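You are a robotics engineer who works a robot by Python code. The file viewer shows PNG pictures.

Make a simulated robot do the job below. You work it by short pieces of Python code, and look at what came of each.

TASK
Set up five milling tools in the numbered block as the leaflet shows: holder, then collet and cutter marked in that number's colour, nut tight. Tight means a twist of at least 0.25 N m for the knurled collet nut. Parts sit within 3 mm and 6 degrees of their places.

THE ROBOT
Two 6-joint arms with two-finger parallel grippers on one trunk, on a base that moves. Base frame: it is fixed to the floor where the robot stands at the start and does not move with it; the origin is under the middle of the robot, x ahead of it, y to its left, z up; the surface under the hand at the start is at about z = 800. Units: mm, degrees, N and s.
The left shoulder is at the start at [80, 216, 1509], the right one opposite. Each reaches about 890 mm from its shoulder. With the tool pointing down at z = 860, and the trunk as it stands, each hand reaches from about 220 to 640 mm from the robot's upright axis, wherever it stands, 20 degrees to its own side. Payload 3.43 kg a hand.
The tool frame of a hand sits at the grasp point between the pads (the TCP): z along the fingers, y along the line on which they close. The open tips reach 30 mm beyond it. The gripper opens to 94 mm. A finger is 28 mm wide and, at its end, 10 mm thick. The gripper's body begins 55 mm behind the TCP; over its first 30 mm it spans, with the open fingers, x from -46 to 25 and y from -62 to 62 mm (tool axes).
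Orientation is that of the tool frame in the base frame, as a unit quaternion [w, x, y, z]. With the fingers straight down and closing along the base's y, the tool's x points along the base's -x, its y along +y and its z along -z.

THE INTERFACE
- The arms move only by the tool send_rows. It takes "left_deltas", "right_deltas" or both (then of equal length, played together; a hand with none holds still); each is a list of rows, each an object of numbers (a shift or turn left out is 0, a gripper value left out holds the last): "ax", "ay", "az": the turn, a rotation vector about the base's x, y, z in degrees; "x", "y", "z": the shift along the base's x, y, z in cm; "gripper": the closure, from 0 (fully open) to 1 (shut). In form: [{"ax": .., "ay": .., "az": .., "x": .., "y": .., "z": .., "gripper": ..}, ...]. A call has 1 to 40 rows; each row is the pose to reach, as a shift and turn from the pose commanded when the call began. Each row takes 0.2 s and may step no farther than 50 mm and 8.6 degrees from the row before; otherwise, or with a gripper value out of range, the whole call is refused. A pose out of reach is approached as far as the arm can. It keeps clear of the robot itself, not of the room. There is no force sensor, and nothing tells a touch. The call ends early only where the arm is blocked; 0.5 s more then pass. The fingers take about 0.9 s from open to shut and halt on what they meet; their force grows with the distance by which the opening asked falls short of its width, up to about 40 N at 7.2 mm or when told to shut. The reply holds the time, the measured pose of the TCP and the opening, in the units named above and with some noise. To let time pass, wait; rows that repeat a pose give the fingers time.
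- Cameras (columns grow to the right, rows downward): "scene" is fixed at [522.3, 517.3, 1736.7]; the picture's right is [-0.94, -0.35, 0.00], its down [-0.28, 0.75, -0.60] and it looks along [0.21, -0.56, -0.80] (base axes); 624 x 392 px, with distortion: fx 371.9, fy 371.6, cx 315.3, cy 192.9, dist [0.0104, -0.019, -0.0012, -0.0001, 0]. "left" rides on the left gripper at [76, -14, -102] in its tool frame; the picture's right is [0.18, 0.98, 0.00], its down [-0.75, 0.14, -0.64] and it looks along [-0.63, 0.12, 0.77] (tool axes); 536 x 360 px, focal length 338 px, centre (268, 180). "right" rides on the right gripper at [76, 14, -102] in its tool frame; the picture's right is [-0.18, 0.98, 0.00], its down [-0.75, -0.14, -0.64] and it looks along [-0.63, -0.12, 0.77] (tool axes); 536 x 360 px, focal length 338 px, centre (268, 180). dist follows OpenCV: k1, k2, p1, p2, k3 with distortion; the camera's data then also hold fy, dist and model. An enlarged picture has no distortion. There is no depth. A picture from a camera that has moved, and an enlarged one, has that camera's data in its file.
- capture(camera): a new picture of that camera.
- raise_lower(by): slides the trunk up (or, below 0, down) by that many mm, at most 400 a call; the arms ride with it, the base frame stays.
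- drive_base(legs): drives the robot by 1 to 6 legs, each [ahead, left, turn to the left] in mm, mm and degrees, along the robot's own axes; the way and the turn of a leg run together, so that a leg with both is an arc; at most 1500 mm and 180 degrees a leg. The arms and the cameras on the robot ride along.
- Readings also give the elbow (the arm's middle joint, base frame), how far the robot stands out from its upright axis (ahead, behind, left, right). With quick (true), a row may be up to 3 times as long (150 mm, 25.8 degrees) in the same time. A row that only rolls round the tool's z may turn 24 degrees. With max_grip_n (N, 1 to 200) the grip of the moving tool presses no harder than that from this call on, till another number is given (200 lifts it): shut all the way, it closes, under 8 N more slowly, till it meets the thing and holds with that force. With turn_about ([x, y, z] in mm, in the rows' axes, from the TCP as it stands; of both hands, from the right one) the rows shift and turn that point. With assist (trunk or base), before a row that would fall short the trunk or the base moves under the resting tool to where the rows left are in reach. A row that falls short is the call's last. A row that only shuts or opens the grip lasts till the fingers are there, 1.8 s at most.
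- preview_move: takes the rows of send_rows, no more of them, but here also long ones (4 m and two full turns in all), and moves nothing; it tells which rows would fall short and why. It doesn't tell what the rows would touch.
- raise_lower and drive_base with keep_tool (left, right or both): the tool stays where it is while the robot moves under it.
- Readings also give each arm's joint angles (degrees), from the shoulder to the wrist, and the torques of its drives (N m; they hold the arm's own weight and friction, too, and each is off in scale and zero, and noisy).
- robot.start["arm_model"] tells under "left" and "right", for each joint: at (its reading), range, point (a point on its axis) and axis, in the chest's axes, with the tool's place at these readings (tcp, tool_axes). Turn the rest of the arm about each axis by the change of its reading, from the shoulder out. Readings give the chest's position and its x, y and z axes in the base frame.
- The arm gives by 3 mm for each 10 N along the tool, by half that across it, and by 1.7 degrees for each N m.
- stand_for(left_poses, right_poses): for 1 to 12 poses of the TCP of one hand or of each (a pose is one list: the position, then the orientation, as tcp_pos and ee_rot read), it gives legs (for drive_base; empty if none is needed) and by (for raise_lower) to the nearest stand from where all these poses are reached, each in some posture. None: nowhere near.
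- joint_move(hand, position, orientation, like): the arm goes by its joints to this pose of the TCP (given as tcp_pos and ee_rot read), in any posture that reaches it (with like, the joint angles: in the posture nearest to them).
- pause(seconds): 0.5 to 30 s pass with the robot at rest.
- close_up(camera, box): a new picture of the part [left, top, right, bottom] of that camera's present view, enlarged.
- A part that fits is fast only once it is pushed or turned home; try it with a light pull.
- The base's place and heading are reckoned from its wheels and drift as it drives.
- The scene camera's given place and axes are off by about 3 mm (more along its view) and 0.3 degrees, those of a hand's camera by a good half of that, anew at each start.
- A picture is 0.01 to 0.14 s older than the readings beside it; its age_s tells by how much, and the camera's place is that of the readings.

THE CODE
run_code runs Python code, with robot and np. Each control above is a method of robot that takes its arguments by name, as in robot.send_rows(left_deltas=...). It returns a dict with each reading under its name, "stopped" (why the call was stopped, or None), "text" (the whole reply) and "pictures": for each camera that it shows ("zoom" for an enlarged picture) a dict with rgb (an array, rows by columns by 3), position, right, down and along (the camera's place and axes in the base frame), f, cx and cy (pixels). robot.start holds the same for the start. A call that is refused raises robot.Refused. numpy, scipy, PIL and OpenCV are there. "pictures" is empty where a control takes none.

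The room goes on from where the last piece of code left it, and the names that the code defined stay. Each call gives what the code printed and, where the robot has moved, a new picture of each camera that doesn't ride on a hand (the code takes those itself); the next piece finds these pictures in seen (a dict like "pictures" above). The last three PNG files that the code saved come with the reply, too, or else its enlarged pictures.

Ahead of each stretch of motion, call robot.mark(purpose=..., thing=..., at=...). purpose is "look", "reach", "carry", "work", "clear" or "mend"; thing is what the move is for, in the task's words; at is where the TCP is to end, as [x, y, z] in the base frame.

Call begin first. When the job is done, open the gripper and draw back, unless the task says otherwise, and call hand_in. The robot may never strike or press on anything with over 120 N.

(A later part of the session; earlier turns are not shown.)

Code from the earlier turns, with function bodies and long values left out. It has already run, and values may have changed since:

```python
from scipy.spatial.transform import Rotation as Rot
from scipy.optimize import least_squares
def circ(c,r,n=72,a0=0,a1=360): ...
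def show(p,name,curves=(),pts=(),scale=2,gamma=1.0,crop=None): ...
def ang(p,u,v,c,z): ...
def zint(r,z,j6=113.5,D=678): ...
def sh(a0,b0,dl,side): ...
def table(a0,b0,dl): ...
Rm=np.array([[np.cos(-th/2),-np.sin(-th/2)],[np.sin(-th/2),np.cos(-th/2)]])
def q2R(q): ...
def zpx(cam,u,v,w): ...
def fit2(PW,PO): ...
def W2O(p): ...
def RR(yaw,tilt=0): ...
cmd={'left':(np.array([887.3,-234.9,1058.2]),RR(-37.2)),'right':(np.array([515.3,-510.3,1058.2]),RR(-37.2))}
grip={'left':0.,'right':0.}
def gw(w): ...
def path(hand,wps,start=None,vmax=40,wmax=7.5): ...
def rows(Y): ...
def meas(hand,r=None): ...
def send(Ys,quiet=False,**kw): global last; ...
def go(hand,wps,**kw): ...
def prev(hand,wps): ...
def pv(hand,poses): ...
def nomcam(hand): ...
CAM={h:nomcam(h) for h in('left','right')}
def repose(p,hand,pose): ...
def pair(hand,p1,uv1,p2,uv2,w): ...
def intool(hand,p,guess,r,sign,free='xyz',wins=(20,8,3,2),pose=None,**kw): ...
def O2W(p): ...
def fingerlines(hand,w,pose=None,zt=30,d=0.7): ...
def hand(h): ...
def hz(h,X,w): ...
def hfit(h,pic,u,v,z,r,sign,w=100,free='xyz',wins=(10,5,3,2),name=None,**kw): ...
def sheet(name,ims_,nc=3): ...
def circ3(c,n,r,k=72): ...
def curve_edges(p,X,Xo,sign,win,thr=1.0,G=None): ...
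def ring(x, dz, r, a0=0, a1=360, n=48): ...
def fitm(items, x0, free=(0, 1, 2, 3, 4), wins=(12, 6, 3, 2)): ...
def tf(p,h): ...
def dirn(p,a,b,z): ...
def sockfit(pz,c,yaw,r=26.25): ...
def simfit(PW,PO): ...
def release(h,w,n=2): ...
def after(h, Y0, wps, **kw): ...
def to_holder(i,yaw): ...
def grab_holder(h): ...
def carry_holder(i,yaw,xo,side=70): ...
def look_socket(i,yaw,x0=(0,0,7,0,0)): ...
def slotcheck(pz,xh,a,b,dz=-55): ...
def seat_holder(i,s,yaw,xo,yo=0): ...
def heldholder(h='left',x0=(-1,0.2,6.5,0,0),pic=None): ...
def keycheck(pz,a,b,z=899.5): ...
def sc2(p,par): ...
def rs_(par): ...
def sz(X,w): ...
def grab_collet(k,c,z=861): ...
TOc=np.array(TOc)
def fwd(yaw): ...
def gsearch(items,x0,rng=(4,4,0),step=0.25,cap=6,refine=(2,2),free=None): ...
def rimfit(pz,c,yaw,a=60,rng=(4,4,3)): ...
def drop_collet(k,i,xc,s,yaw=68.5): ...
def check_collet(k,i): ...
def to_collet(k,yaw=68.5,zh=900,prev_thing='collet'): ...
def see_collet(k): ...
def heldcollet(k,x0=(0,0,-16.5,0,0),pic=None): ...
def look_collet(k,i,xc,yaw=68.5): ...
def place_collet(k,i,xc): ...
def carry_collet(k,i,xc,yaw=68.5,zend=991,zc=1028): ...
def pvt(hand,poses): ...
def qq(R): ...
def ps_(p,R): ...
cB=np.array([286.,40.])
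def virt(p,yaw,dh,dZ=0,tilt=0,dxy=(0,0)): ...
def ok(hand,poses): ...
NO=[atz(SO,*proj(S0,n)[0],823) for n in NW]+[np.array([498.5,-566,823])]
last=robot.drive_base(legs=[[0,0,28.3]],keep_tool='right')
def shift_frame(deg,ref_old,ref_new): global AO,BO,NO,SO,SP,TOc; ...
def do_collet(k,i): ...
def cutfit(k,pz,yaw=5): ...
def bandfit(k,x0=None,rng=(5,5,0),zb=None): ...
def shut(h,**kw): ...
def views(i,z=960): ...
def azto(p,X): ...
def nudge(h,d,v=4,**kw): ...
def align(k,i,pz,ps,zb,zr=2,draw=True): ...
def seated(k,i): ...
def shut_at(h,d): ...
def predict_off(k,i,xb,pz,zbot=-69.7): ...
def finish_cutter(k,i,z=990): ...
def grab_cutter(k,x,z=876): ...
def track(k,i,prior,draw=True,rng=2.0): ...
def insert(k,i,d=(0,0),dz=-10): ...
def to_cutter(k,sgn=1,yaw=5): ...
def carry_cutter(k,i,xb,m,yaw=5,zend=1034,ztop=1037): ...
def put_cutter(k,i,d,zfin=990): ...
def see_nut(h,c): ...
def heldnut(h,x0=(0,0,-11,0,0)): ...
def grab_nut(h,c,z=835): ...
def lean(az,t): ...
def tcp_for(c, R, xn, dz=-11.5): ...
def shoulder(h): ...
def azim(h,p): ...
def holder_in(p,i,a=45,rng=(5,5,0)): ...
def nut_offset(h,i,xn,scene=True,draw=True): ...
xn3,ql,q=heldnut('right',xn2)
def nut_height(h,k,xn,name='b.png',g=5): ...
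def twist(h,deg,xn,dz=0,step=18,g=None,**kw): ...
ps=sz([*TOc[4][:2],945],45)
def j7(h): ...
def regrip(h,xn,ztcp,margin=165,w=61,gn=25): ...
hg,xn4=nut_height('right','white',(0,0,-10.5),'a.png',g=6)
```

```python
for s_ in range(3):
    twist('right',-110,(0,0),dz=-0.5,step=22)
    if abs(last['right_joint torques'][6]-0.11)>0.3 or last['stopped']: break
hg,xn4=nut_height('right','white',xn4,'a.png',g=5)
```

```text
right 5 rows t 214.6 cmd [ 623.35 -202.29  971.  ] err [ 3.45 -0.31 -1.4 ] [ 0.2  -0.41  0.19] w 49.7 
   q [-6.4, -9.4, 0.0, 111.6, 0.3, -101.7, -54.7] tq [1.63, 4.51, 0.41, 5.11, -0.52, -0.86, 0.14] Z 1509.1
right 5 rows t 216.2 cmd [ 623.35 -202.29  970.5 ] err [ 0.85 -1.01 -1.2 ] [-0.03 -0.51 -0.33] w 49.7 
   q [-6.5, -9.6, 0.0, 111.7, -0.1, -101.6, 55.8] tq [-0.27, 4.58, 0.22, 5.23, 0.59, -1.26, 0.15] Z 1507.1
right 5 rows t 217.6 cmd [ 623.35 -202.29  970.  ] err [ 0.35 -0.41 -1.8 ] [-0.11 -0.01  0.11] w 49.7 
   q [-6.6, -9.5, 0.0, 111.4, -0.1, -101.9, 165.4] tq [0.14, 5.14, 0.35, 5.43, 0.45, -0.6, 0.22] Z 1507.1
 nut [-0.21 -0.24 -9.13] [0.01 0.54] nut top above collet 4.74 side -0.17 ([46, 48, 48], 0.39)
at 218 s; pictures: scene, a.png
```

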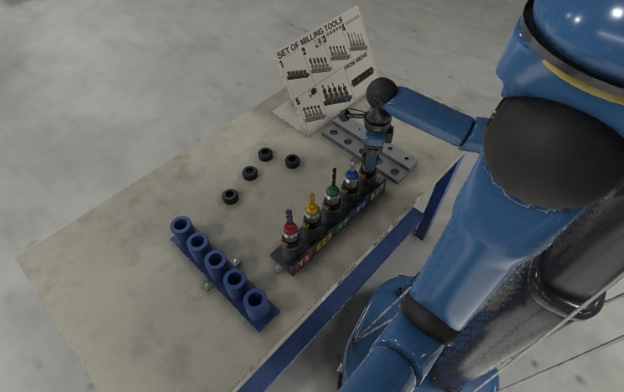

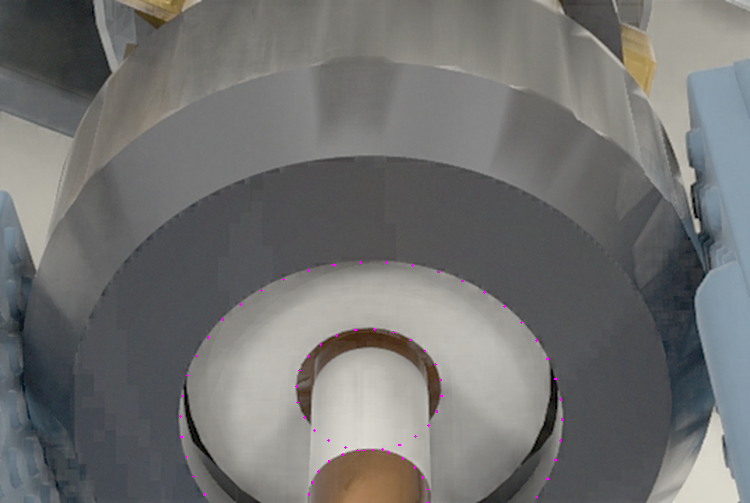

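```python
h='right'; send({h:release(h,61)},quiet=True); ob=[]
def yawof(R): return np.degrees(np.arctan2(-R[1,0],-R[0,0]))
for s_ in range(3):
    x,ql,q=heldnut(h,(0,0,-9.3)); q_=q; x,ql=gsearch([(q,0,13.4,0,360,0),(q,0,21.05,0,360,0)],[0,0,-9.3,0,0],rng=(4,4,3)); ob.append((yawof(cmd[h][1]),x[:3])); print(ob[-1],ql)
    if s_<2: twist(h,165,(0,0),step=23.6,quiet=True)
# nut(tool) = axis + Rz(-yaw) d
Am=[];bm=[]
for yw_,x in ob:
    c_,s__=np.cos(np.radians(-yw_)),np.sin(np.radians(-yw_)); Am+=[[1,0,c_,-s__],[0,1,s__,c_]]; bm+=list(x[:2])
sol=np.linalg.lstsq(np.array(Am),np.array(bm),rcond=None); print(sol[0],sol[1],j7(h))
```

```text
(np.float64(-168.7497765538661), array([-1.91,  0.82, -8.96])) ([38, 45], 0.38)
(np.float64(-3.7497765538661287), array([ 2.81, -0.54, -9.12])) ([43, 44], 0.2)
(np.float64(161.25022344613387), array([-0.67,  0.44, -9.01])) ([41, 46], 0.33)
[ 0.7   0.1   1.99 -0.58] [1.37] -164.6
at 222 s; pictures: scene, 551_zoom.png, 553_zoom.png, 555_zoom.png
```

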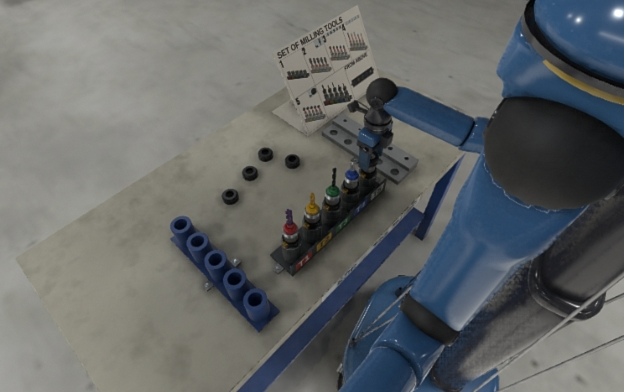

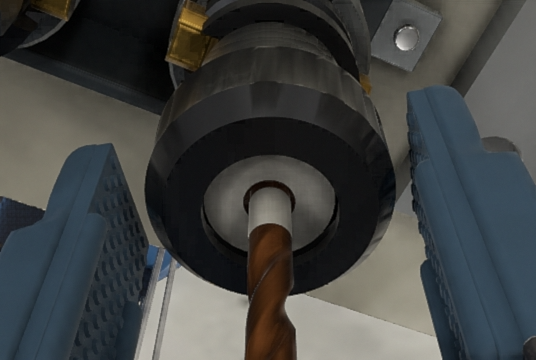

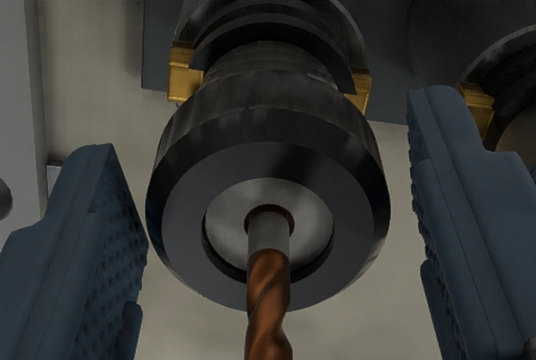

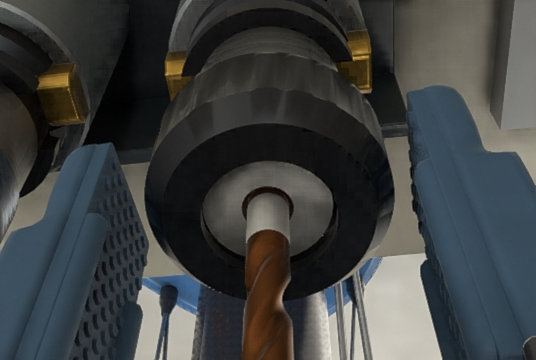

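```python
CAM['right']=(CAM['right'][0]+[0.7,0,-0.4],CAM['right'][1])
shut_at('right',[1.2,-0.6,0])
def stroke(h,k,xn,g,chunks=3,total=330,dz=-1.4):
    t0=0.11 if h=='right' else 0.02
    for s_ in range(chunks):
        twist(h,-total/chunks,(xn[0],0),dz=dz/chunks,step=22.1)
        if abs(last[h+'_joint torques'][6]-t0)>0.3 or last['stopped']: break
    return nut_height(h,k,xn,'a.png',g=g)
xn4,ql,q=heldnut('right',(0,0,-8.6)); print(xn4)
hg,xn4=stroke('right','white',xn4,4)
```

```text
right 2 rows t 223.2 cmd [ 624.55 -202.89  970.  ] err [-0.65  0.19 -1.6 ] [ 0.23 -0.04  0.11] w 49.8 
   q [-6.6, -9.3, 0.0, 111.1, 0.1, -101.8, -164.7] tq [0.17, 7.05, 0.32, 5.68, -0.11, -0.04, 0.12] Z 1508.6
[-0.64 -0.3  -8.22 -0.01  0.35]
right 5 rows t 224.7 cmd [ 625.56 -202.6   969.53] err [ 0.44  0.5  -1.23] [ 0.1  -0.21  0.09] w 49.8 
   q [-6.7, -9.3, 0.0, 111.0, 0.0, -101.6, -54.6] tq [0.94, 7.28, 0.22, 6.0, -0.42, -0.65, 0.15] Z 1508.6
right 5 rows t 226.1 cmd [ 625.49 -203.65  969.07] err [ 1.11  0.45 -0.57] [-0.1   0.06  0.08] w 49.8 
   q [-6.5, -9.2, 0.0, 110.9, -0.1, -101.6, 55.4] tq [0.04, 6.48, 0.32, 5.9, 0.26, -0.63, 0.14] Z 1508.6
right 5 rows t 227.4 cmd [ 624.53 -203.22  968.6 ] err [-0.13  1.02 -1.6 ] [0.09 0.24 0.11] w 49.8 
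   q [-6.6, -9.2, 0.0, 110.8, 0.0, -101.8, 165.3] tq [0.93, 9.41, 0.36, 6.48, 0.07, 0.32, 0.21] Z 1507.8
 nut [-0.74 -0.27 -8.1 ] [0.08 0.53] nut top above collet 3.31 side -0.17 ([40, 46, 48], 0.37)
at 227 s; pictures: scene, a.png
```

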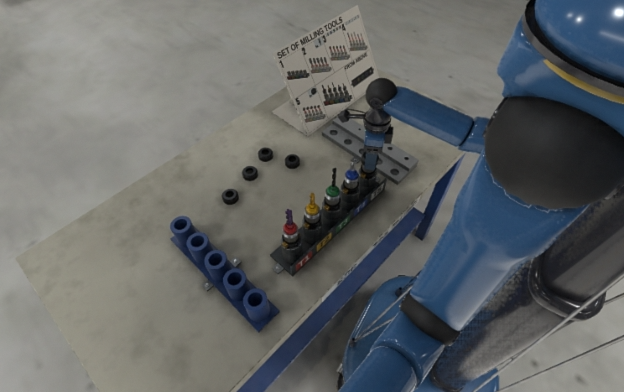

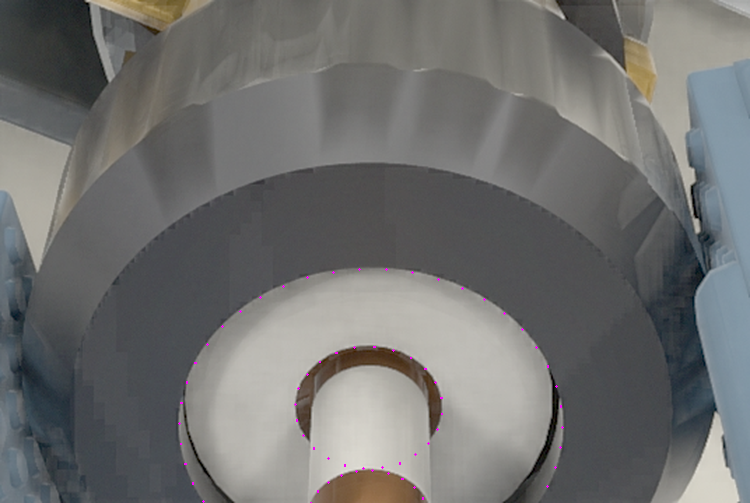

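```python
regrip('right',(xn4[0]*.7,0),969.5)
xn4,ql,q=heldnut('right',(0,0,-9)); print(xn4)
hg,xn4=stroke('right','white',xn4,2.5)
```

```text
right 18 rows t 232.8 cmd [ 625.04 -203.12  969.5 ] err [ 0.56  0.72 -2.  ] [ 0.19  0.43 -0.08] w 49.8 
   q [-6.5, -9.1, 0.0, 110.8, 0.1, -102.1, -164.8] tq [0.89, 8.26, -0.19, 6.41, 0.09, -0.09, 0.02] Z 1508.3
[ 0.07 -0.31 -9.03  0.01  0.61]
right 5 rows t 234.4 cmd [ 624.93 -203.15  969.03] err [ 1.17  0.75 -2.03] [ 0.15 -0.05 -0.11] w 49.8 
   q [-6.5, -9.3, 0.0, 110.9, 0.1, -101.5, -54.9] tq [1.52, 5.68, 0.2, 6.16, -0.19, -0.5, 0.11] Z 1508.3
right 5 rows t 236.5 cmd [ 624.94 -203.04  968.57] err [-0.24 -0.46 -1.77] [-0.1   0.06  0.14] w 49.8 
   q [-6.7, -9.3, 0.0, 110.9, -0.1, -101.5, 55.1] tq [-0.28, 8.72, 0.01, 7.98, 0.14, -0.21, 0.12] Z 1508.3
right 5 rows t 237.8 cmd [ 625.04 -203.09  968.1 ] err [-0.44 -0.21 -1.7 ] [0.19 0.37 0.04] w 49.8 
   q [-6.5, -9.0, 0.0, 110.6, 0.2, -101.9, 165.0] tq [0.44, 10.4, 0.49, 9.16, -0.3, 0.08, 0.1] Z 1508.4
 nut [-0.13 -0.26 -8.82] [-0.02  0.49] nut top above collet 1.86 side -0.07 ([47, 39, 48], 0.27)
at 238 s; pictures: scene, a.png
```

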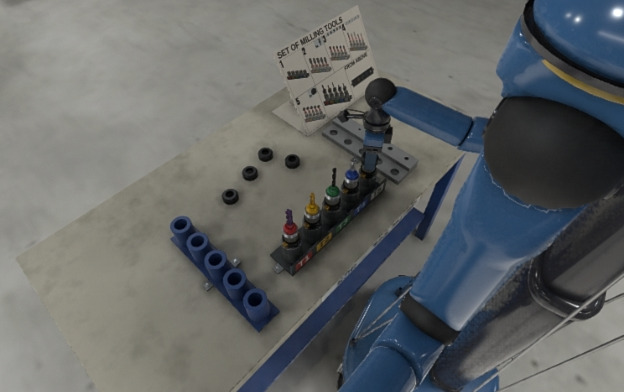

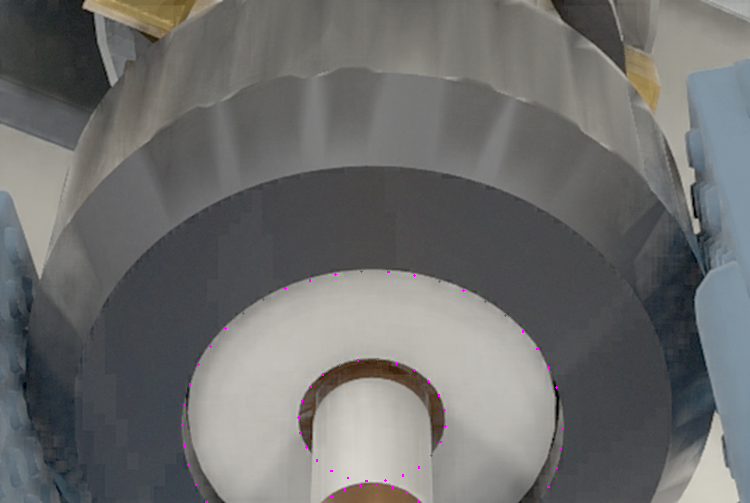

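```python
regrip('right',(0,0),968.5)
xn4,ql,q=heldnut('right',(0,0,-9.5)); print(xn4)
hg,xn4=stroke('right','white',xn4,1,dz=-3)
```

```text
right 18 rows t 243.5 cmd [ 625.04 -203.09  968.5 ] err [-1.34  0.59  1.8 ] [ 0.32 -0.17 -0.08] w 49.8 
   q [-6.5, -9.3, 0.0, 111.2, 0.2, -101.9, -164.8] tq [0.62, 5.63, 0.43, 3.53, 0.25, 0.18, 0.07] Z 1508.3
[ -0.49  -0.34 -12.21   0.15   0.1 ]
right 5 rows t 245.0 cmd [ 625.8  -202.86  967.5 ] err [0.   1.56 2.  ] [-0.05 -0.15  0.25] w 49.8 
   q [-6.6, -9.1, 0.0, 111.0, 0.0, -101.7, -55.0] tq [1.98, 5.16, 0.29, 4.34, -0.72, -0.28, 0.22] Z 1509.1
right 5 rows t 246.8 cmd [ 625.75 -203.65  966.5 ] err [ 0.35 -0.85  0.3 ] [-0.09  0.31  0.45] w 49.8 
   q [-6.6, -8.8, 0.0, 110.4, -0.2, -101.7, 54.7] tq [0.53, 6.81, 0.29, 4.77, 0.39, 0.36, 0.41] Z 1508.0
right 5 rows t 248.7 cmd [ 625.02 -203.34  965.5 ] err [ 0.88  2.04 -0.8 ] [ 0.24 -0.09  0.16] w 49.6 
   q [-6.3, -9.2, 0.0, 110.5, 0.3, -101.2, 164.8] tq [0.6, 6.12, 0.55, 4.59, -0.36, -0.34, 0.31] Z 1508.4
 nut [ 0.6  -0.36 -9.07] [ 0.36 -0.03] nut top above collet 0.59 side -0.03 ([48, 0, 48], 0.33)
at 249 s; pictures: scene, a.png
```

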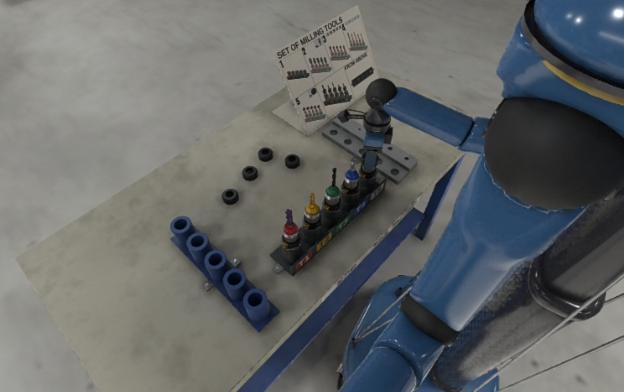

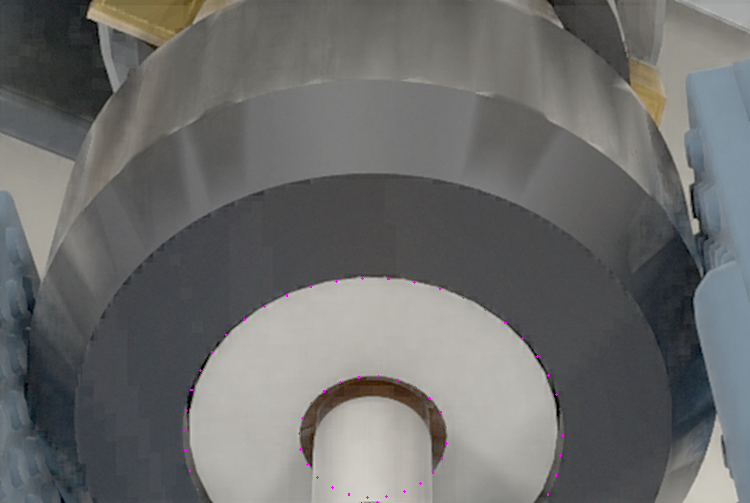

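```python
regrip('right',(0,0),968,margin=-50,gn=200)
xn4,ql,q=heldnut('right',(0,0,-10.5)); print(xn4); k0=zpx('right',268,85,150)
twist('right',-6,(0,0),step=3)
k1=zpx('right',268,85,150)
sheet('a.png',[show(k,None,scale=1.4,gamma=.45) for k in (k0,k1)],2)
```

```text
right 8 rows t 251.8 cmd [ 625.02 -203.34  968.  ] err [ 0.38  1.24 -0.1 ] [-0.26  0.    0.06] w 48.8 
   q [-6.6, -9.2, 0.0, 110.8, -0.2, -101.6, 50.3] tq [0.61, 6.0, -0.01, 5.03, -0.19, -0.55, 0.11] Z 1507.4
[  0.15  -0.32 -10.46   0.32   0.19]
right 2 rows t 253.0 cmd [ 625.02 -203.34  968.  ] err [0.18 1.44 0.  ] [-0.1   0.06  0.32] w 47.9 
   q [-6.6, -9.2, 0.0, 110.8, -0.1, -101.6, 56.1] tq [0.66, 7.5, 0.05, 6.44, -0.23, 0.11, 0.38] Z 1507.4
at 253 s; pictures: scene, a.png
```

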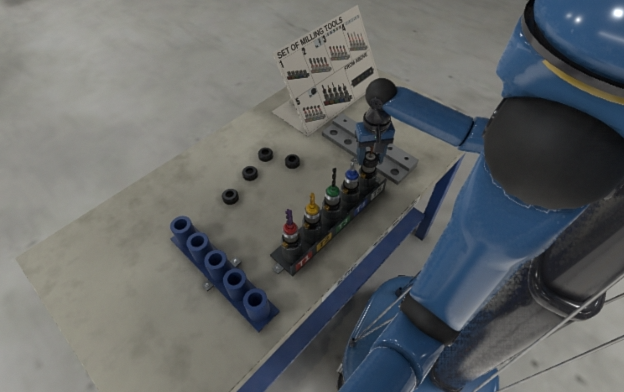

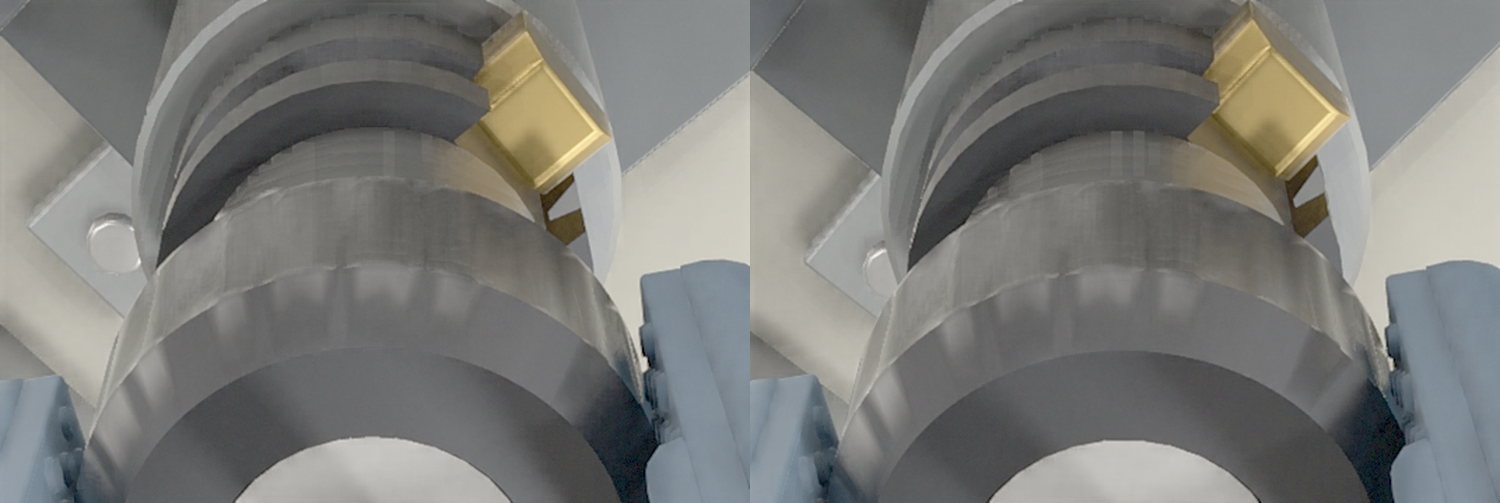

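```python
q=zpx('right',268,140,260); show(q,'a.png',gamma=.5,scale=1.6)
s=robot.capture(camera='scene')['pictures']['scene']; show(s,'b.png',scale=1.6)
```

```text
at 253 s; pictures: a.png, b.png
```

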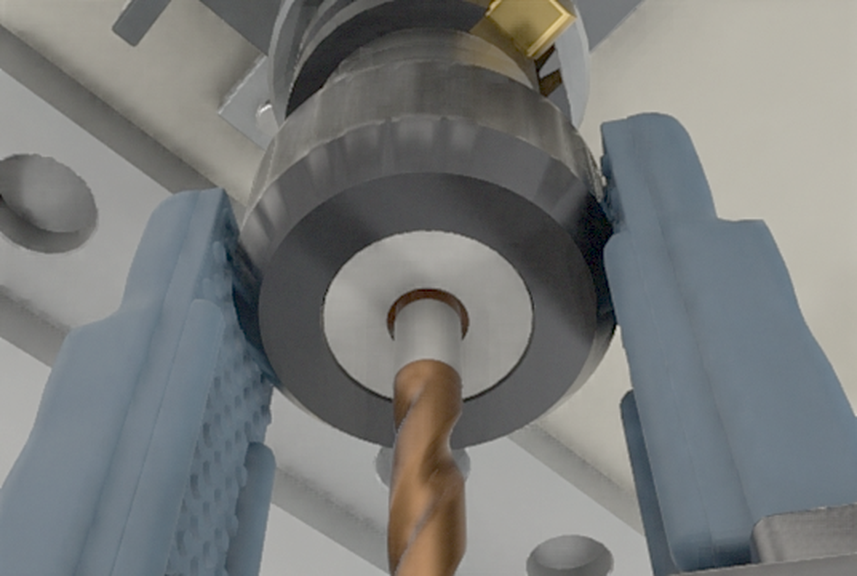

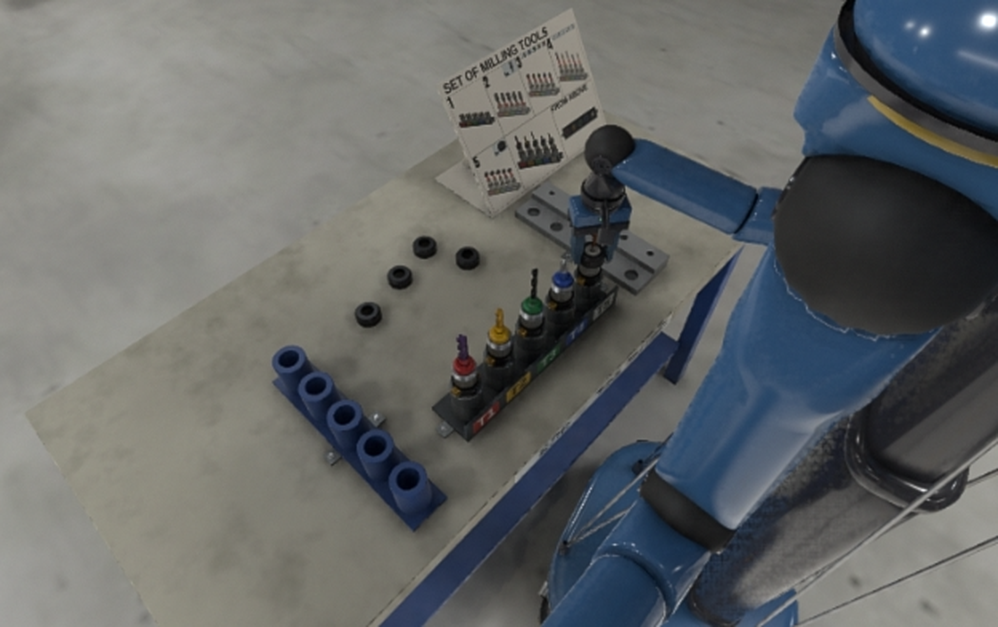

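```python
robot.mark(purpose='work',thing='collet nut on T5',at=[625,-203,968])
q0=zpx('right',268,110,150)
twist('right',-12,(0,0),step=4)
q1=zpx('right',268,110,150)
sheet('a.png',[show(q0,None,gamma=.5,scale=1.3),show(q1,None,gamma=.5,scale=1.3)],1)
```

```text
right 3 rows t 254.0 cmd [ 625.02 -203.34  968.  ] err [ 0.18  1.44 -0.1 ] [-0.09  0.07  1.44] w 47.9 
   q [-6.6, -9.2, 0.0, 110.8, -0.1, -101.6, 66.9] tq [1.19, 8.32, 0.42, 6.52, -0.2, -0.19, 0.99] Z 1508.6
at 254 s; pictures: scene, a.png
```

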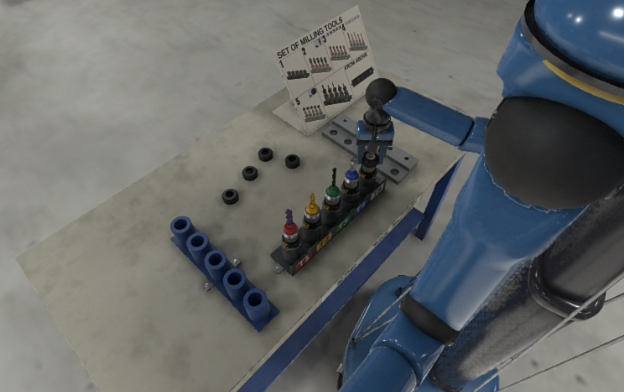

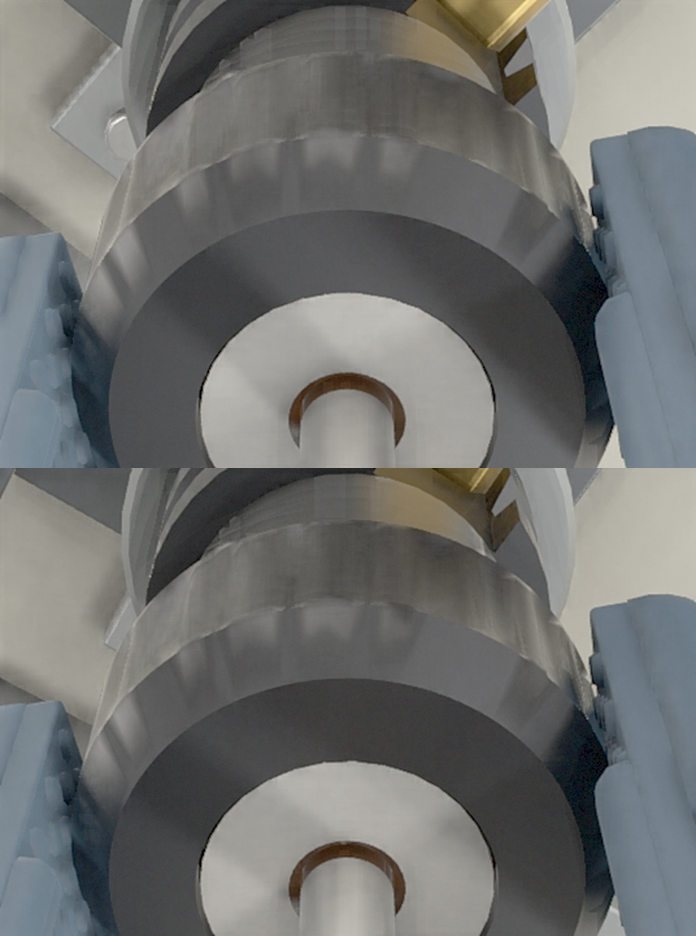

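```python
P,R=cmd['right']
p=sz(P+[0,0,60],75)
def boxpts(P,R,x,y,z,n=14):
    out=[]
    for a in x:
        for b in y: out+= [[a,b,c] for c in np.linspace(*z,n)]
    for a in x:
        for c in z: out+= [[a,b,c] for b in np.linspace(*y,n)]
    for b in y:
        for c in z: out+= [[a,b,c] for a in np.linspace(*x,n)]
    return P+np.array(out)@R.T
sheet('a.png',[show(p,None,scale=1.6,gamma=.55),show(p,None,[boxpts(P,R,(-46,25),(-62,62),(-85,-55))],scale=1.6,gamma=.55)],1)
print(yawof(R))
```

```text
-71.64977655386606
at 254 s; pictures: a.png
```

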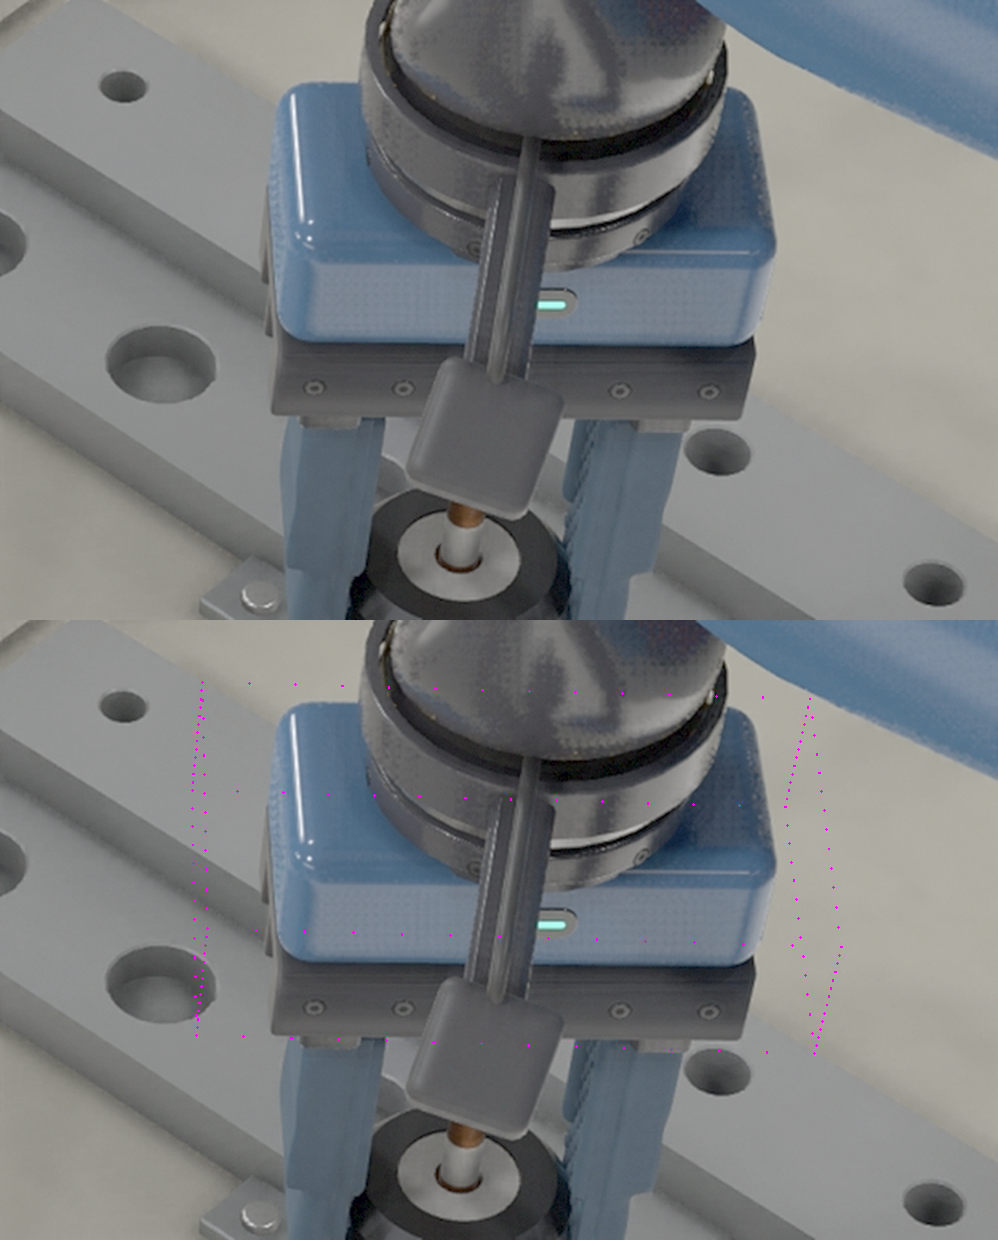

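```python
AM=robot.start['arm_model']
def fk(h,q):
    m=AM[h]; Rm=np.eye(3); t=np.zeros(3); pts=[]
    for j in range(7):
        p=np.array(m['point'][j]); a=np.array(m['axis'][j]); pts.append(Rm@p+t)
        if np.linalg.norm(a)<.5: continue
        Rj=Rot.from_rotvec(a/np.linalg.norm(a)*np.radians(q[j]-m['at'][j])).as_matrix()
        t=Rm@(p-Rj@p)+t; Rm=Rm@Rj
    return Rm@np.array(m['tcp'])+t,Rm@np.array(m['tool_axes']).T,np.array(pts)
def chest(head=None,Z=1509,c=None):
    if head is None: return np.array(last['chest position']),np.array(last['chest axes']).T
    return np.r_[cB if c is None else c,Z],Rot.from_euler('z',head,degrees=True).as_matrix()
def ik(h,p,R,ch=None,q0=None):
    C,X=ch or chest(); pl=X.T@(np.array(p,float)-C); Rl=X.T@R
    if q0 is None:
        s=1 if h=='left' else -1; az=np.degrees(np.arctan2(pl[1]-s*215.7,pl[0]-79.5)); y=(yawof(Rl)-az+180)%360-180
        q0=[s*az,10,0,95,0,-100,s*y]
    I=[0,1,3,4,5,6]
    def res(y):
        q=np.zeros(7); q[I]=y; a,b,_=fk(h,q); return np.r_[a-pl,200*Rot.from_matrix(b@Rl.T).as_rotvec()]
    s=least_squares(res,np.array(q0,float)[I]); q=np.zeros(7); q[I]=s.x
    return q,np.linalg.norm(s.fun),fk(h,q)[2]@X.T+C
print(ik('right',*cmd['right'])[:2],last['right_joint angles'], ik('right',*cmd['right'])[2][3])
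print(NO)
for head in (0,5,10,15,20):
    dh=head+9.9; ch=chest(head); S=ch[0]+ch[1]@[79.5,-215.7,0]; print('head',head,'S',S[:2])
    for i in range(4):
        t=TOc[i]; az=np.degrees(np.arctan2(*(t[:2]-S[:2])[::-1])); q,e,pts=ik('right',[*t[:2],968],RR(az+158),ch)
        print('  T',i+1,'r',round(np.linalg.norm(t[:2]-S[:2])),'az',round(az),q.round(0),ok('right',[virt([*t[:2],968],0+dh,dh)]))
    for n in NO[:4]:
        az=np.degrees(np.arctan2(*(n[:2]-S[:2])[::-1])); out=[]
        for dZ in range(0,-401,-25):
            q,e,pts=ik('right',[*n[:2],835],RR(az+158),chest(head,1509+dZ))
            if e<.5 and q[3]>20: break
        print('  N r',round(np.linalg.norm(n[:2]-S[:2])),'dZ',dZ,q.round(0),'elbow',pts[3].round(0))
```

```text
(array([  -6.39,   -9.43,    0.  ,  111.06,    0.  , -101.64,   68.21]), np.float64(1.0273449814148045e-09)) [-6.6, -9.2, 0.0, 110.8, -0.1, -101.6, 66.9] [ 307.08 -184.21 1145.21]
[array([1006.85,  -21.09,  823.  ]), array([ 992.14, -126.69,  823.  ]), array([ 980.48, -219.71,  823.  ]), array([ 883.32, -223.08,  823.  ]), array([ 492.28, -565.09,  823.  ])]
head 0 S [ 365.5 -175.7]
  T 1 r 467 az 35 [ -35.   18.    0.   78.    0.  -96. -158.] ok
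  T 2 r 402 az 29 [ -29.    7.    0.   93.    0. -100. -158.] ok
  T 3 r 343 az 21 [ -21.   -2.    0.  104.    0. -102. -158.] ok
  T 4 r 294 az 9 [  -9.  -10.    0.  111.    0. -102. -158.] ok
  N r 660 dZ -300 [ -14.   65.    0.   23.    0.  -88. -158.] elbow [ 700.  -95. 1088.]
  N r 629 dZ -225 [  -4.   54.    0.   32.    0.  -86. -158.] elbow [ 679. -151. 1101.]
  N r 617 dZ -200 [   4.   51.    0.   33.    0.  -84. -158.] elbow [ 669. -197. 1109.]
  N r 520 dZ -50 [   5.   34.    0.   37.    0.  -71. -158.] elbow [ 596. -197. 1178.]
head 5 S [ 384.   -167.95]
  T 1 r 448 az 36 [ -31.   15.    0.   83.    0.  -98. -158.] ok
  T 2 r 382 az 29 [ -24.    4.    0.   97.    0. -101. -158.] ok
  T 3 r 323 az 20 [ -15.   -5.    0.  107.    0. -102. -158.] ok
  T 4 r 275 az 8 [  -3.  -13.    0.  114.    0. -101. -158.] ok
  N r 640 dZ -250 [  -8.   57.    0.   30.    0.  -87. -158.] elbow [ 700.  -93. 1094.]
  N r 610 dZ -175 [   1.   51.    0.   29.    0.  -80. -158.] elbow [ 687. -147. 1133.]
  N r 599 dZ -150 [  10.   49.    0.   27.    0.  -76. -158.] elbow [ 682. -194. 1151.]
  N r 502 dZ -25 [  11.   32.    0.   35.    0.  -67. -158.] elbow [ 606. -192. 1197.]
head 10 S [ 401.75 -158.62]
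  T 1 r 428 az 36 [ -26.   11.    0.   87.    0.  -99. -158.] ok
  T 2 r 362 az 29 [ -19.    1.    0.  100.    0. -101. -158.] ok
  T 3 r 303 az 20 [ -10.   -8.    0.  110.    0. -102. -158.] ok
  T 4 r 256 az 7 [   3.  -16.    0.  116.    0. -101. -158.] ok
  N r 621 dZ -200 [  -3.   53.    0.   30.    0.  -82. -158.] elbow [ 705.  -90. 1119.]
  N r 591 dZ -150 [   7.   46.    0.   34.    0.  -80. -158.] elbow [ 687. -143. 1133.]
  N r 582 dZ -125 [  16.   45.    0.   30.   -0.  -75. -158.] elbow [ 684. -188. 1156.]
  N r 486 dZ 0 [  18.   32.    0.   31.   -0.  -62. -158.] elbow [ 622. -188. 1220.]
head 15 S [ 418.62 -147.77]
  T 1 r 408 az 36 [ -21.    8.    0.   91.    0. -100. -158.] ok
  T 2 r 342 az 29 [ -14.   -2.    0.  104.    0. -102. -158.] ok
  T 3 r 283 az 19 [  -4.  -11.    0.  113.    0. -101. -158.] ok
  T 4 r 238 az 5 [  10.  -19.    0.  119.    0. -100. -158.] ok
  N r 602 dZ -150 [   3.   51.    0.   23.    0.  -74. -158.] elbow [ 718.  -83. 1162.]
  N r 574 dZ -100 [  13.   48.    0.   20.    0.  -68. -158.] elbow [ 712. -137. 1193.]
  N r 566 dZ -100 [  22.   43.    0.   30.   -0.  -73. -158.] elbow [ 691. -183. 1169.]
  N r 471 dZ 0 [  24.   26.    0.   40.   -0.  -66. -158.] elbow [ 611. -179. 1201.]
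head 20 S [ 434.48 -135.5 ]
  T 1 r 388 az 36 [ -16.    5.    0.   95.    0. -101. -158.] ok
  T 2 r 322 az 29 [  -9.   -5.    0.  107.    0. -102. -158.] ok
  T 3 r 264 az 18 [   2.  -14.    0.  115.    0. -101. -158.] ok
  T 4 r 222 az 2 [  18.  -21.    0.  121.    0.  -99. -158.] ok
  N r 584 dZ -125 [   9.   46.    0.   28.    0.  -74. -158.] elbow [ 717.  -79. 1161.]
  N r 558 dZ -100 [  19.   39.    0.   37.   -0.  -76. -158.] elbow [ 693. -131. 1153.]
  N r 552 dZ -75 [  29.   42.    0.   27.   -0.  -69. -158.] elbow [ 701. -177. 1190.]
  N r 457 dZ 0 [  31.   23.    0.   46.   -0.  -69. -158.] elbow [ 606. -169. 1190.]
at 254 s; pictures: scene
```

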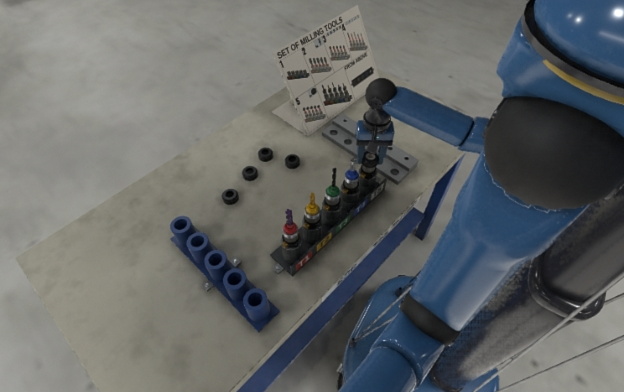

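```python
h='right'; P,R=cmd[h]; n3=NO[3]
Y=after(h,release(h,61),[dict(p=[P[0],P[1],1008],R=RR(-32),v=14),dict(p=[672,-207,1016],R=RR(-16)),dict(p=[n3[0],n3[1],930],R=RR(40),g=gw(66))])
print(np.round(Y,1)); print(robot.preview_move(right_deltas=rows(Y))['text'][:300])
for head in (12,15,18):
    dh=head+9.9; ch=chest(head); S=ch[0]+ch[1]@[79.5,-215.7,0]
    for i,z,ln in ((3,1040,0),(3,1045,5),(1,1055,6),(0,1068,8),(0,1072,10)):
        t=TOc[i]; az=np.degrees(np.arctan2(*(t[:2]-S[:2])[::-1])); Rr=lean(az,ln)@RR(az+158); q,e,pts=ik(h,[*t[:2],z],Rr,ch)
        pv,_=virt([*t[:2],z],0,dh); Rv=Rot.from_euler('z',-dh,degrees=True).as_matrix()@lean(az,ln)@RR(az)
        print(head,'T',i+1,z,ln,q.round(0),ok(h,[(pv,Rv)]))
```

```text
[[  0.    0.    0.    0.    0.    0.    0.4]
 [  0.    0.   10.4   0.    0.    8.    0.4]
 [  0.    0.   19.6   0.    0.   15.9   0.4]
 [  0.    0.   27.6   0.    0.   23.9   0.4]
 [  0.    0.   34.5   0.    0.   31.9   0.4]
 [  0.   -0.   40.1   0.    0.   39.9   0.4]
 [ 17.8  -1.4  45.4   0.    0.   47.8   0.4]
 [ 47.5  -3.7  48.    0.    0.   55.8   0.4]
 [ 73.8  -5.7  46.2   0.    0.   63.8   0.3]
 [101.2  -7.8  41.    0.    0.   71.8   0.3]
 [129.8 -10.   32.4   0.    0.   79.7   0.3]
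 [159.7 -12.3  20.2   0.    0.   87.7   0.3]
 [191.  -14.7   4.4   0.    0.   95.7   0.3]
 [223.9 -17.1 -15.    0.    0.  103.7   0.3]
 [258.3 -19.7 -38.    0.    0.  111.6   0.3]]
every row is in reach
12 T 4 1040 0 [   6.  -15.    0.  129.    0. -114. -158.] ok
12 T 4 1045 5 [   6.  -18.    0.  132.    0. -109. -158.] ok
12 T 2 1055 6 [ -17.   -1.    0.  118.    0. -111. -158.] ok
12 T 1 1068 8 [ -24.    9.    0.  109.    0. -110. -158.] ok
12 T 1 1072 10 [ -24.    8.    0.  110.    0. -108. -158.] ok
15 T 4 1040 0 [  10.  -16.    0.  130.    0. -114. -158.] ok
15 T 4 1045 5 [  10.  -19.    0.  133.    0. -109. -158.] ok
15 T 2 1055 6 [ -14.   -3.    0.  120.    0. -111. -158.] ok
15 T 1 1068 8 [ -21.    7.    0.  111.    0. -110. -158.] ok
15 T 1 1072 10 [ -21.    6.    0.  113.    0. -109. -158.] ok
18 T 4 1040 0 [  15.  -18.    0.  132.    0. -113. -158.] ok
18 T 4 1045 5 [  15.  -21.    0.  134.    0. -108. -158.] ok
18 T 2 1055 6 [ -11.   -4.    0.  122.    0. -112. -158.] ok
18 T 1 1068 8 [ -18.    5.    0.  113.    0. -111. -158.] ok
18 T 1 1072 10 [ -18.    4.    0.  115.    0. -109. -158.] ok
at 254 s; pictures: scene
```

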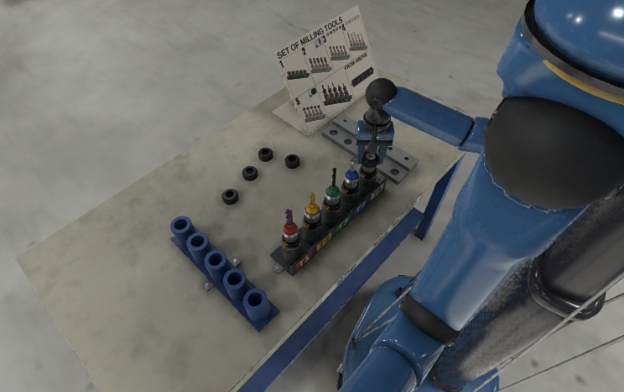

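```python
robot.mark(purpose='reach',thing='collet nut for T4',at=[float(n3[0]),float(n3[1]),930])
send({h:Y})
c_old=see_nut(h,n3)
pz=sz(TOc[4]+[0,0,10],60); show(pz,'a.png',gamma=.55,scale=1.3)
P,R=cmd[h]; p=sz(P+[0,0,60],75); sheet('b.png',[show(p,None,scale=1.4,gamma=.55),show(p,None,[boxpts(P,R,(-46,25),(-50,50),(-85,-55))],scale=1.4,gamma=.55)],1)
```

```text
right 15 rows t 258.6 cmd [ 883.32 -223.08  930.  ] err [ 0.98  0.98 -3.  ] [ 0.29 -0.14  0.13] w 66.1 
   q [-6.0, 40.2, 0.0, 33.6, 0.3, -73.6, -44.1] tq [0.37, 20.31, 0.03, 5.54, -0.12, -0.2, 0.1] Z 1508.6
nut pred [ 883.32 -223.08  823.  ] seen [ 880.79 -224.95  826.08] ([45, 42], 0.14)
at 259 s; pictures: scene, c.png, a.png, b.png
```

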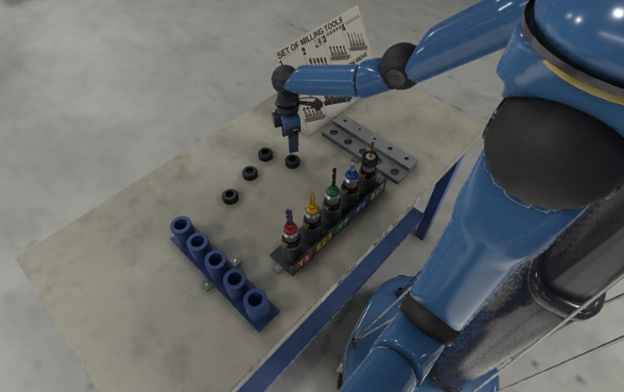

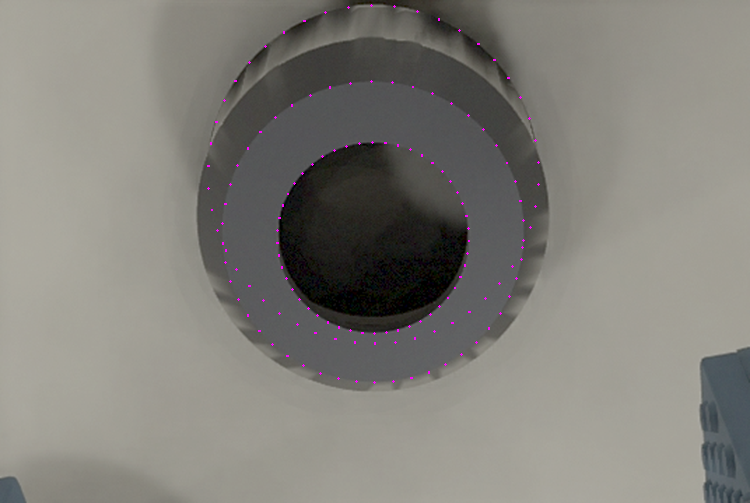

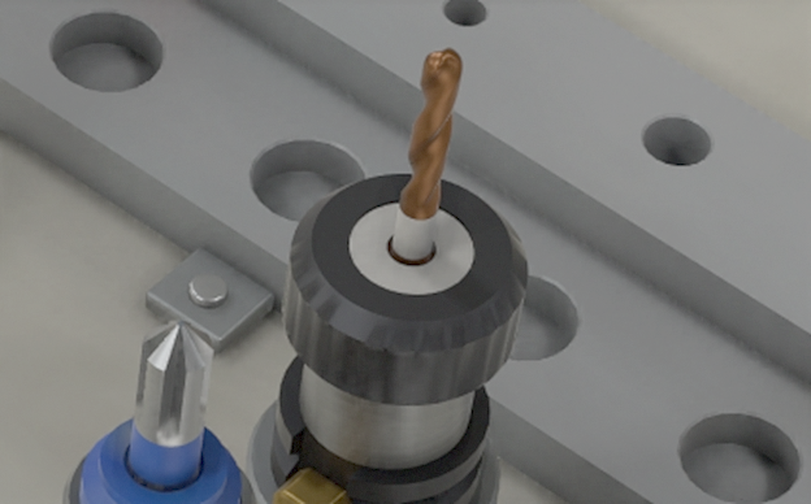

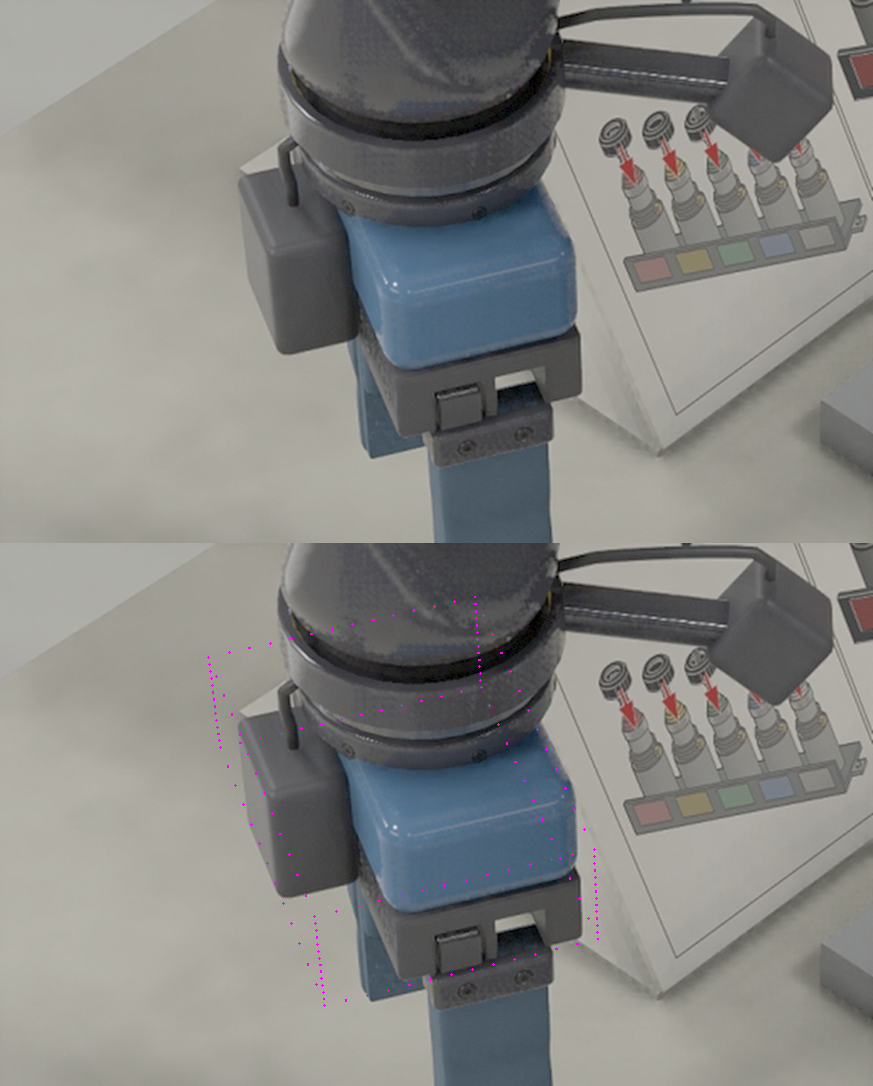

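```python
robot.mark(purpose='reach',thing='collet nut for T4',at=[float(n3[0]),float(n3[1]),930])
pm0=meas(h); cm0=cmd[h]
last=robot.drive_base(legs=[[0,0,25]],keep_tool='right'); print(last['text'])
print(meas(h)[0]-pm0[0],yawof(meas(h)[1]))
```

```text
clock: 262.6
left_tcp_pos: [288.3, 606.6, 1040.4]
left_ee_rot: [0.0, -0.44, 0.898, 0.0]
left_gripper_width: 58.3
left_joint angles: [78.6, -0.5, 0.0, 115.3, -0.1, -114.9, -41.3]
left_joint torques: [0.02, 5.7, -0.49, 5.24, -0.03, 0.05, 0.11]
left_elbow: [307.9, 304.0, 1144.9]
right_tcp_pos: [882.5, -225.3, 926.4]
right_ee_rot: [0.003, -0.342, 0.94, 0.001]
right_gripper_width: 66.1
right_joint angles: [24.5, 19.1, 0.0, 69.1, 0.3, -88.0, -49.7]
right_joint torques: [0.5, 15.74, 0.17, 5.72, -0.01, -0.14, 0.11]
right_elbow: [571.5, -174.7, 1178.4]
trunk travel left (down, up): [-840.0, 0.0]
robot x, y, heading: [287.2, 40.1, 14.7]
stands out: [559.0, 378.0, 600.0, 464.0]
chest position: [288.3, 40.9, 1508.6]
chest axes: [[0.9667, 0.256, -0.0002], [-0.256, 0.9667, -0.0001], [0.0001, 0.0002, 1.0]]
[-1.8 -3.2 -0.6] 39.98581908604219
at 263 s; pictures: scene
```

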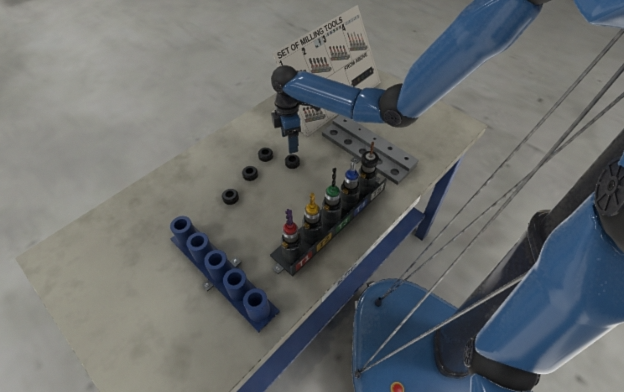

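```python
def avgpose(h,n=8):
    Ps=[];Rs=[]
    for i in range(n):
        r=robot.capture(camera=h); 
        if h+'_tcp_pos' in r: a,b=meas(h,r); Ps.append(a); Rs.append(b)
    return np.mean(Ps,0),Rot.from_matrix(np.array(Rs)).mean().as_matrix(),np.std(Ps,0)
Pm,Rm,sd=avgpose(h); print(Pm,sd,Rot.from_matrix(Rm@RR(40).T).as_rotvec(degrees=True))
print(robot.preview_move(right_deltas=[dict(x=0.)])['text'][:400])
cmd[h]=(Pm.copy(),RR(yawof(Rm)))
cB=np.array([288.,40.5])
pl=meas('left'); cmd['left']=(pl[0],RR(yawof(pl[1])))
c_new=see_nut(h,n3); print('old (corrected for reading)',c_old+[.98,.98,-3])
for k in (2,1):
    try: see_nut(h,NO[k])
    except Exception as e: print(e)
show(hand(h),'a.png',[circ(n,21) for n in NO[:4]],gamma=.6,scale=1.5)
```

```text
numpy/_core/fromnumeric.py:3860: RuntimeWarning: Mean of empty slice.
  return _methods._mean(a, axis=axis, dtype=dtype,
numpy/_core/_methods.py:144: RuntimeWarning: invalid value encountered in scalar divide
  ret = ret.dtype.type(ret / rcount)
Traceback (most recent call last):
  File "code124", line 7, in <module>
    Pm,Rm,sd=avgpose(h); print(Pm,sd,Rot.from_matrix(Rm@RR(40).T).as_rotvec(degrees=True))
             ~~~~~~~^^^
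  File "code124", line 6, in avgpose
    return np.mean(Ps,0),Rot.from_matrix(np.array(Rs)).mean().as_matrix(),np.std(Ps,0)
                         ~~~~~~~~~~~~~~~^^^^^^^^^^^^^^
ValueError: Expected `matrix` to have shape (3, 3) or (N, 3, 3), got (0,)
at 263 s; pictures: none, as the robot has not moved
```

```python
cams=[robot.capture(camera=h)['pictures'][h] for i in range(4)]; print([c['position'] for c in cams])
print(robot.preview_move(right_deltas=[dict(x=0.)])['text'][:400])
Pm,Rm=meas(h)
cmd[h]=(Pm.copy(),RR(yawof(Rm)))
cB=np.array([288.,40.5])
pl=meas('left'); cmd['left']=(pl[0],RR(yawof(pl[1])))
c_new=see_nut(h,n3); print('old (corrected for reading)',c_old+[.98,.98,-3])
show(hand(h),'a.png',[circ(n,21) for n in NO[:4]],gamma=.6,scale=1.5)
```

```text
[array([ 815. , -263.5, 1028.5]), array([ 815. , -263.5, 1028.5]), array([ 815. , -263.5, 1028.5]), array([ 815. , -263.5, 1028.5])]
every row is in reach
nut pred [ 883.32 -223.08  823.  ] seen [ 879.73 -228.3   822.85] ([44, 43], 0.16)
old (corrected for reading) [ 881.77 -223.97  823.08]
at 263 s; pictures: scene, c.png, a.png
```

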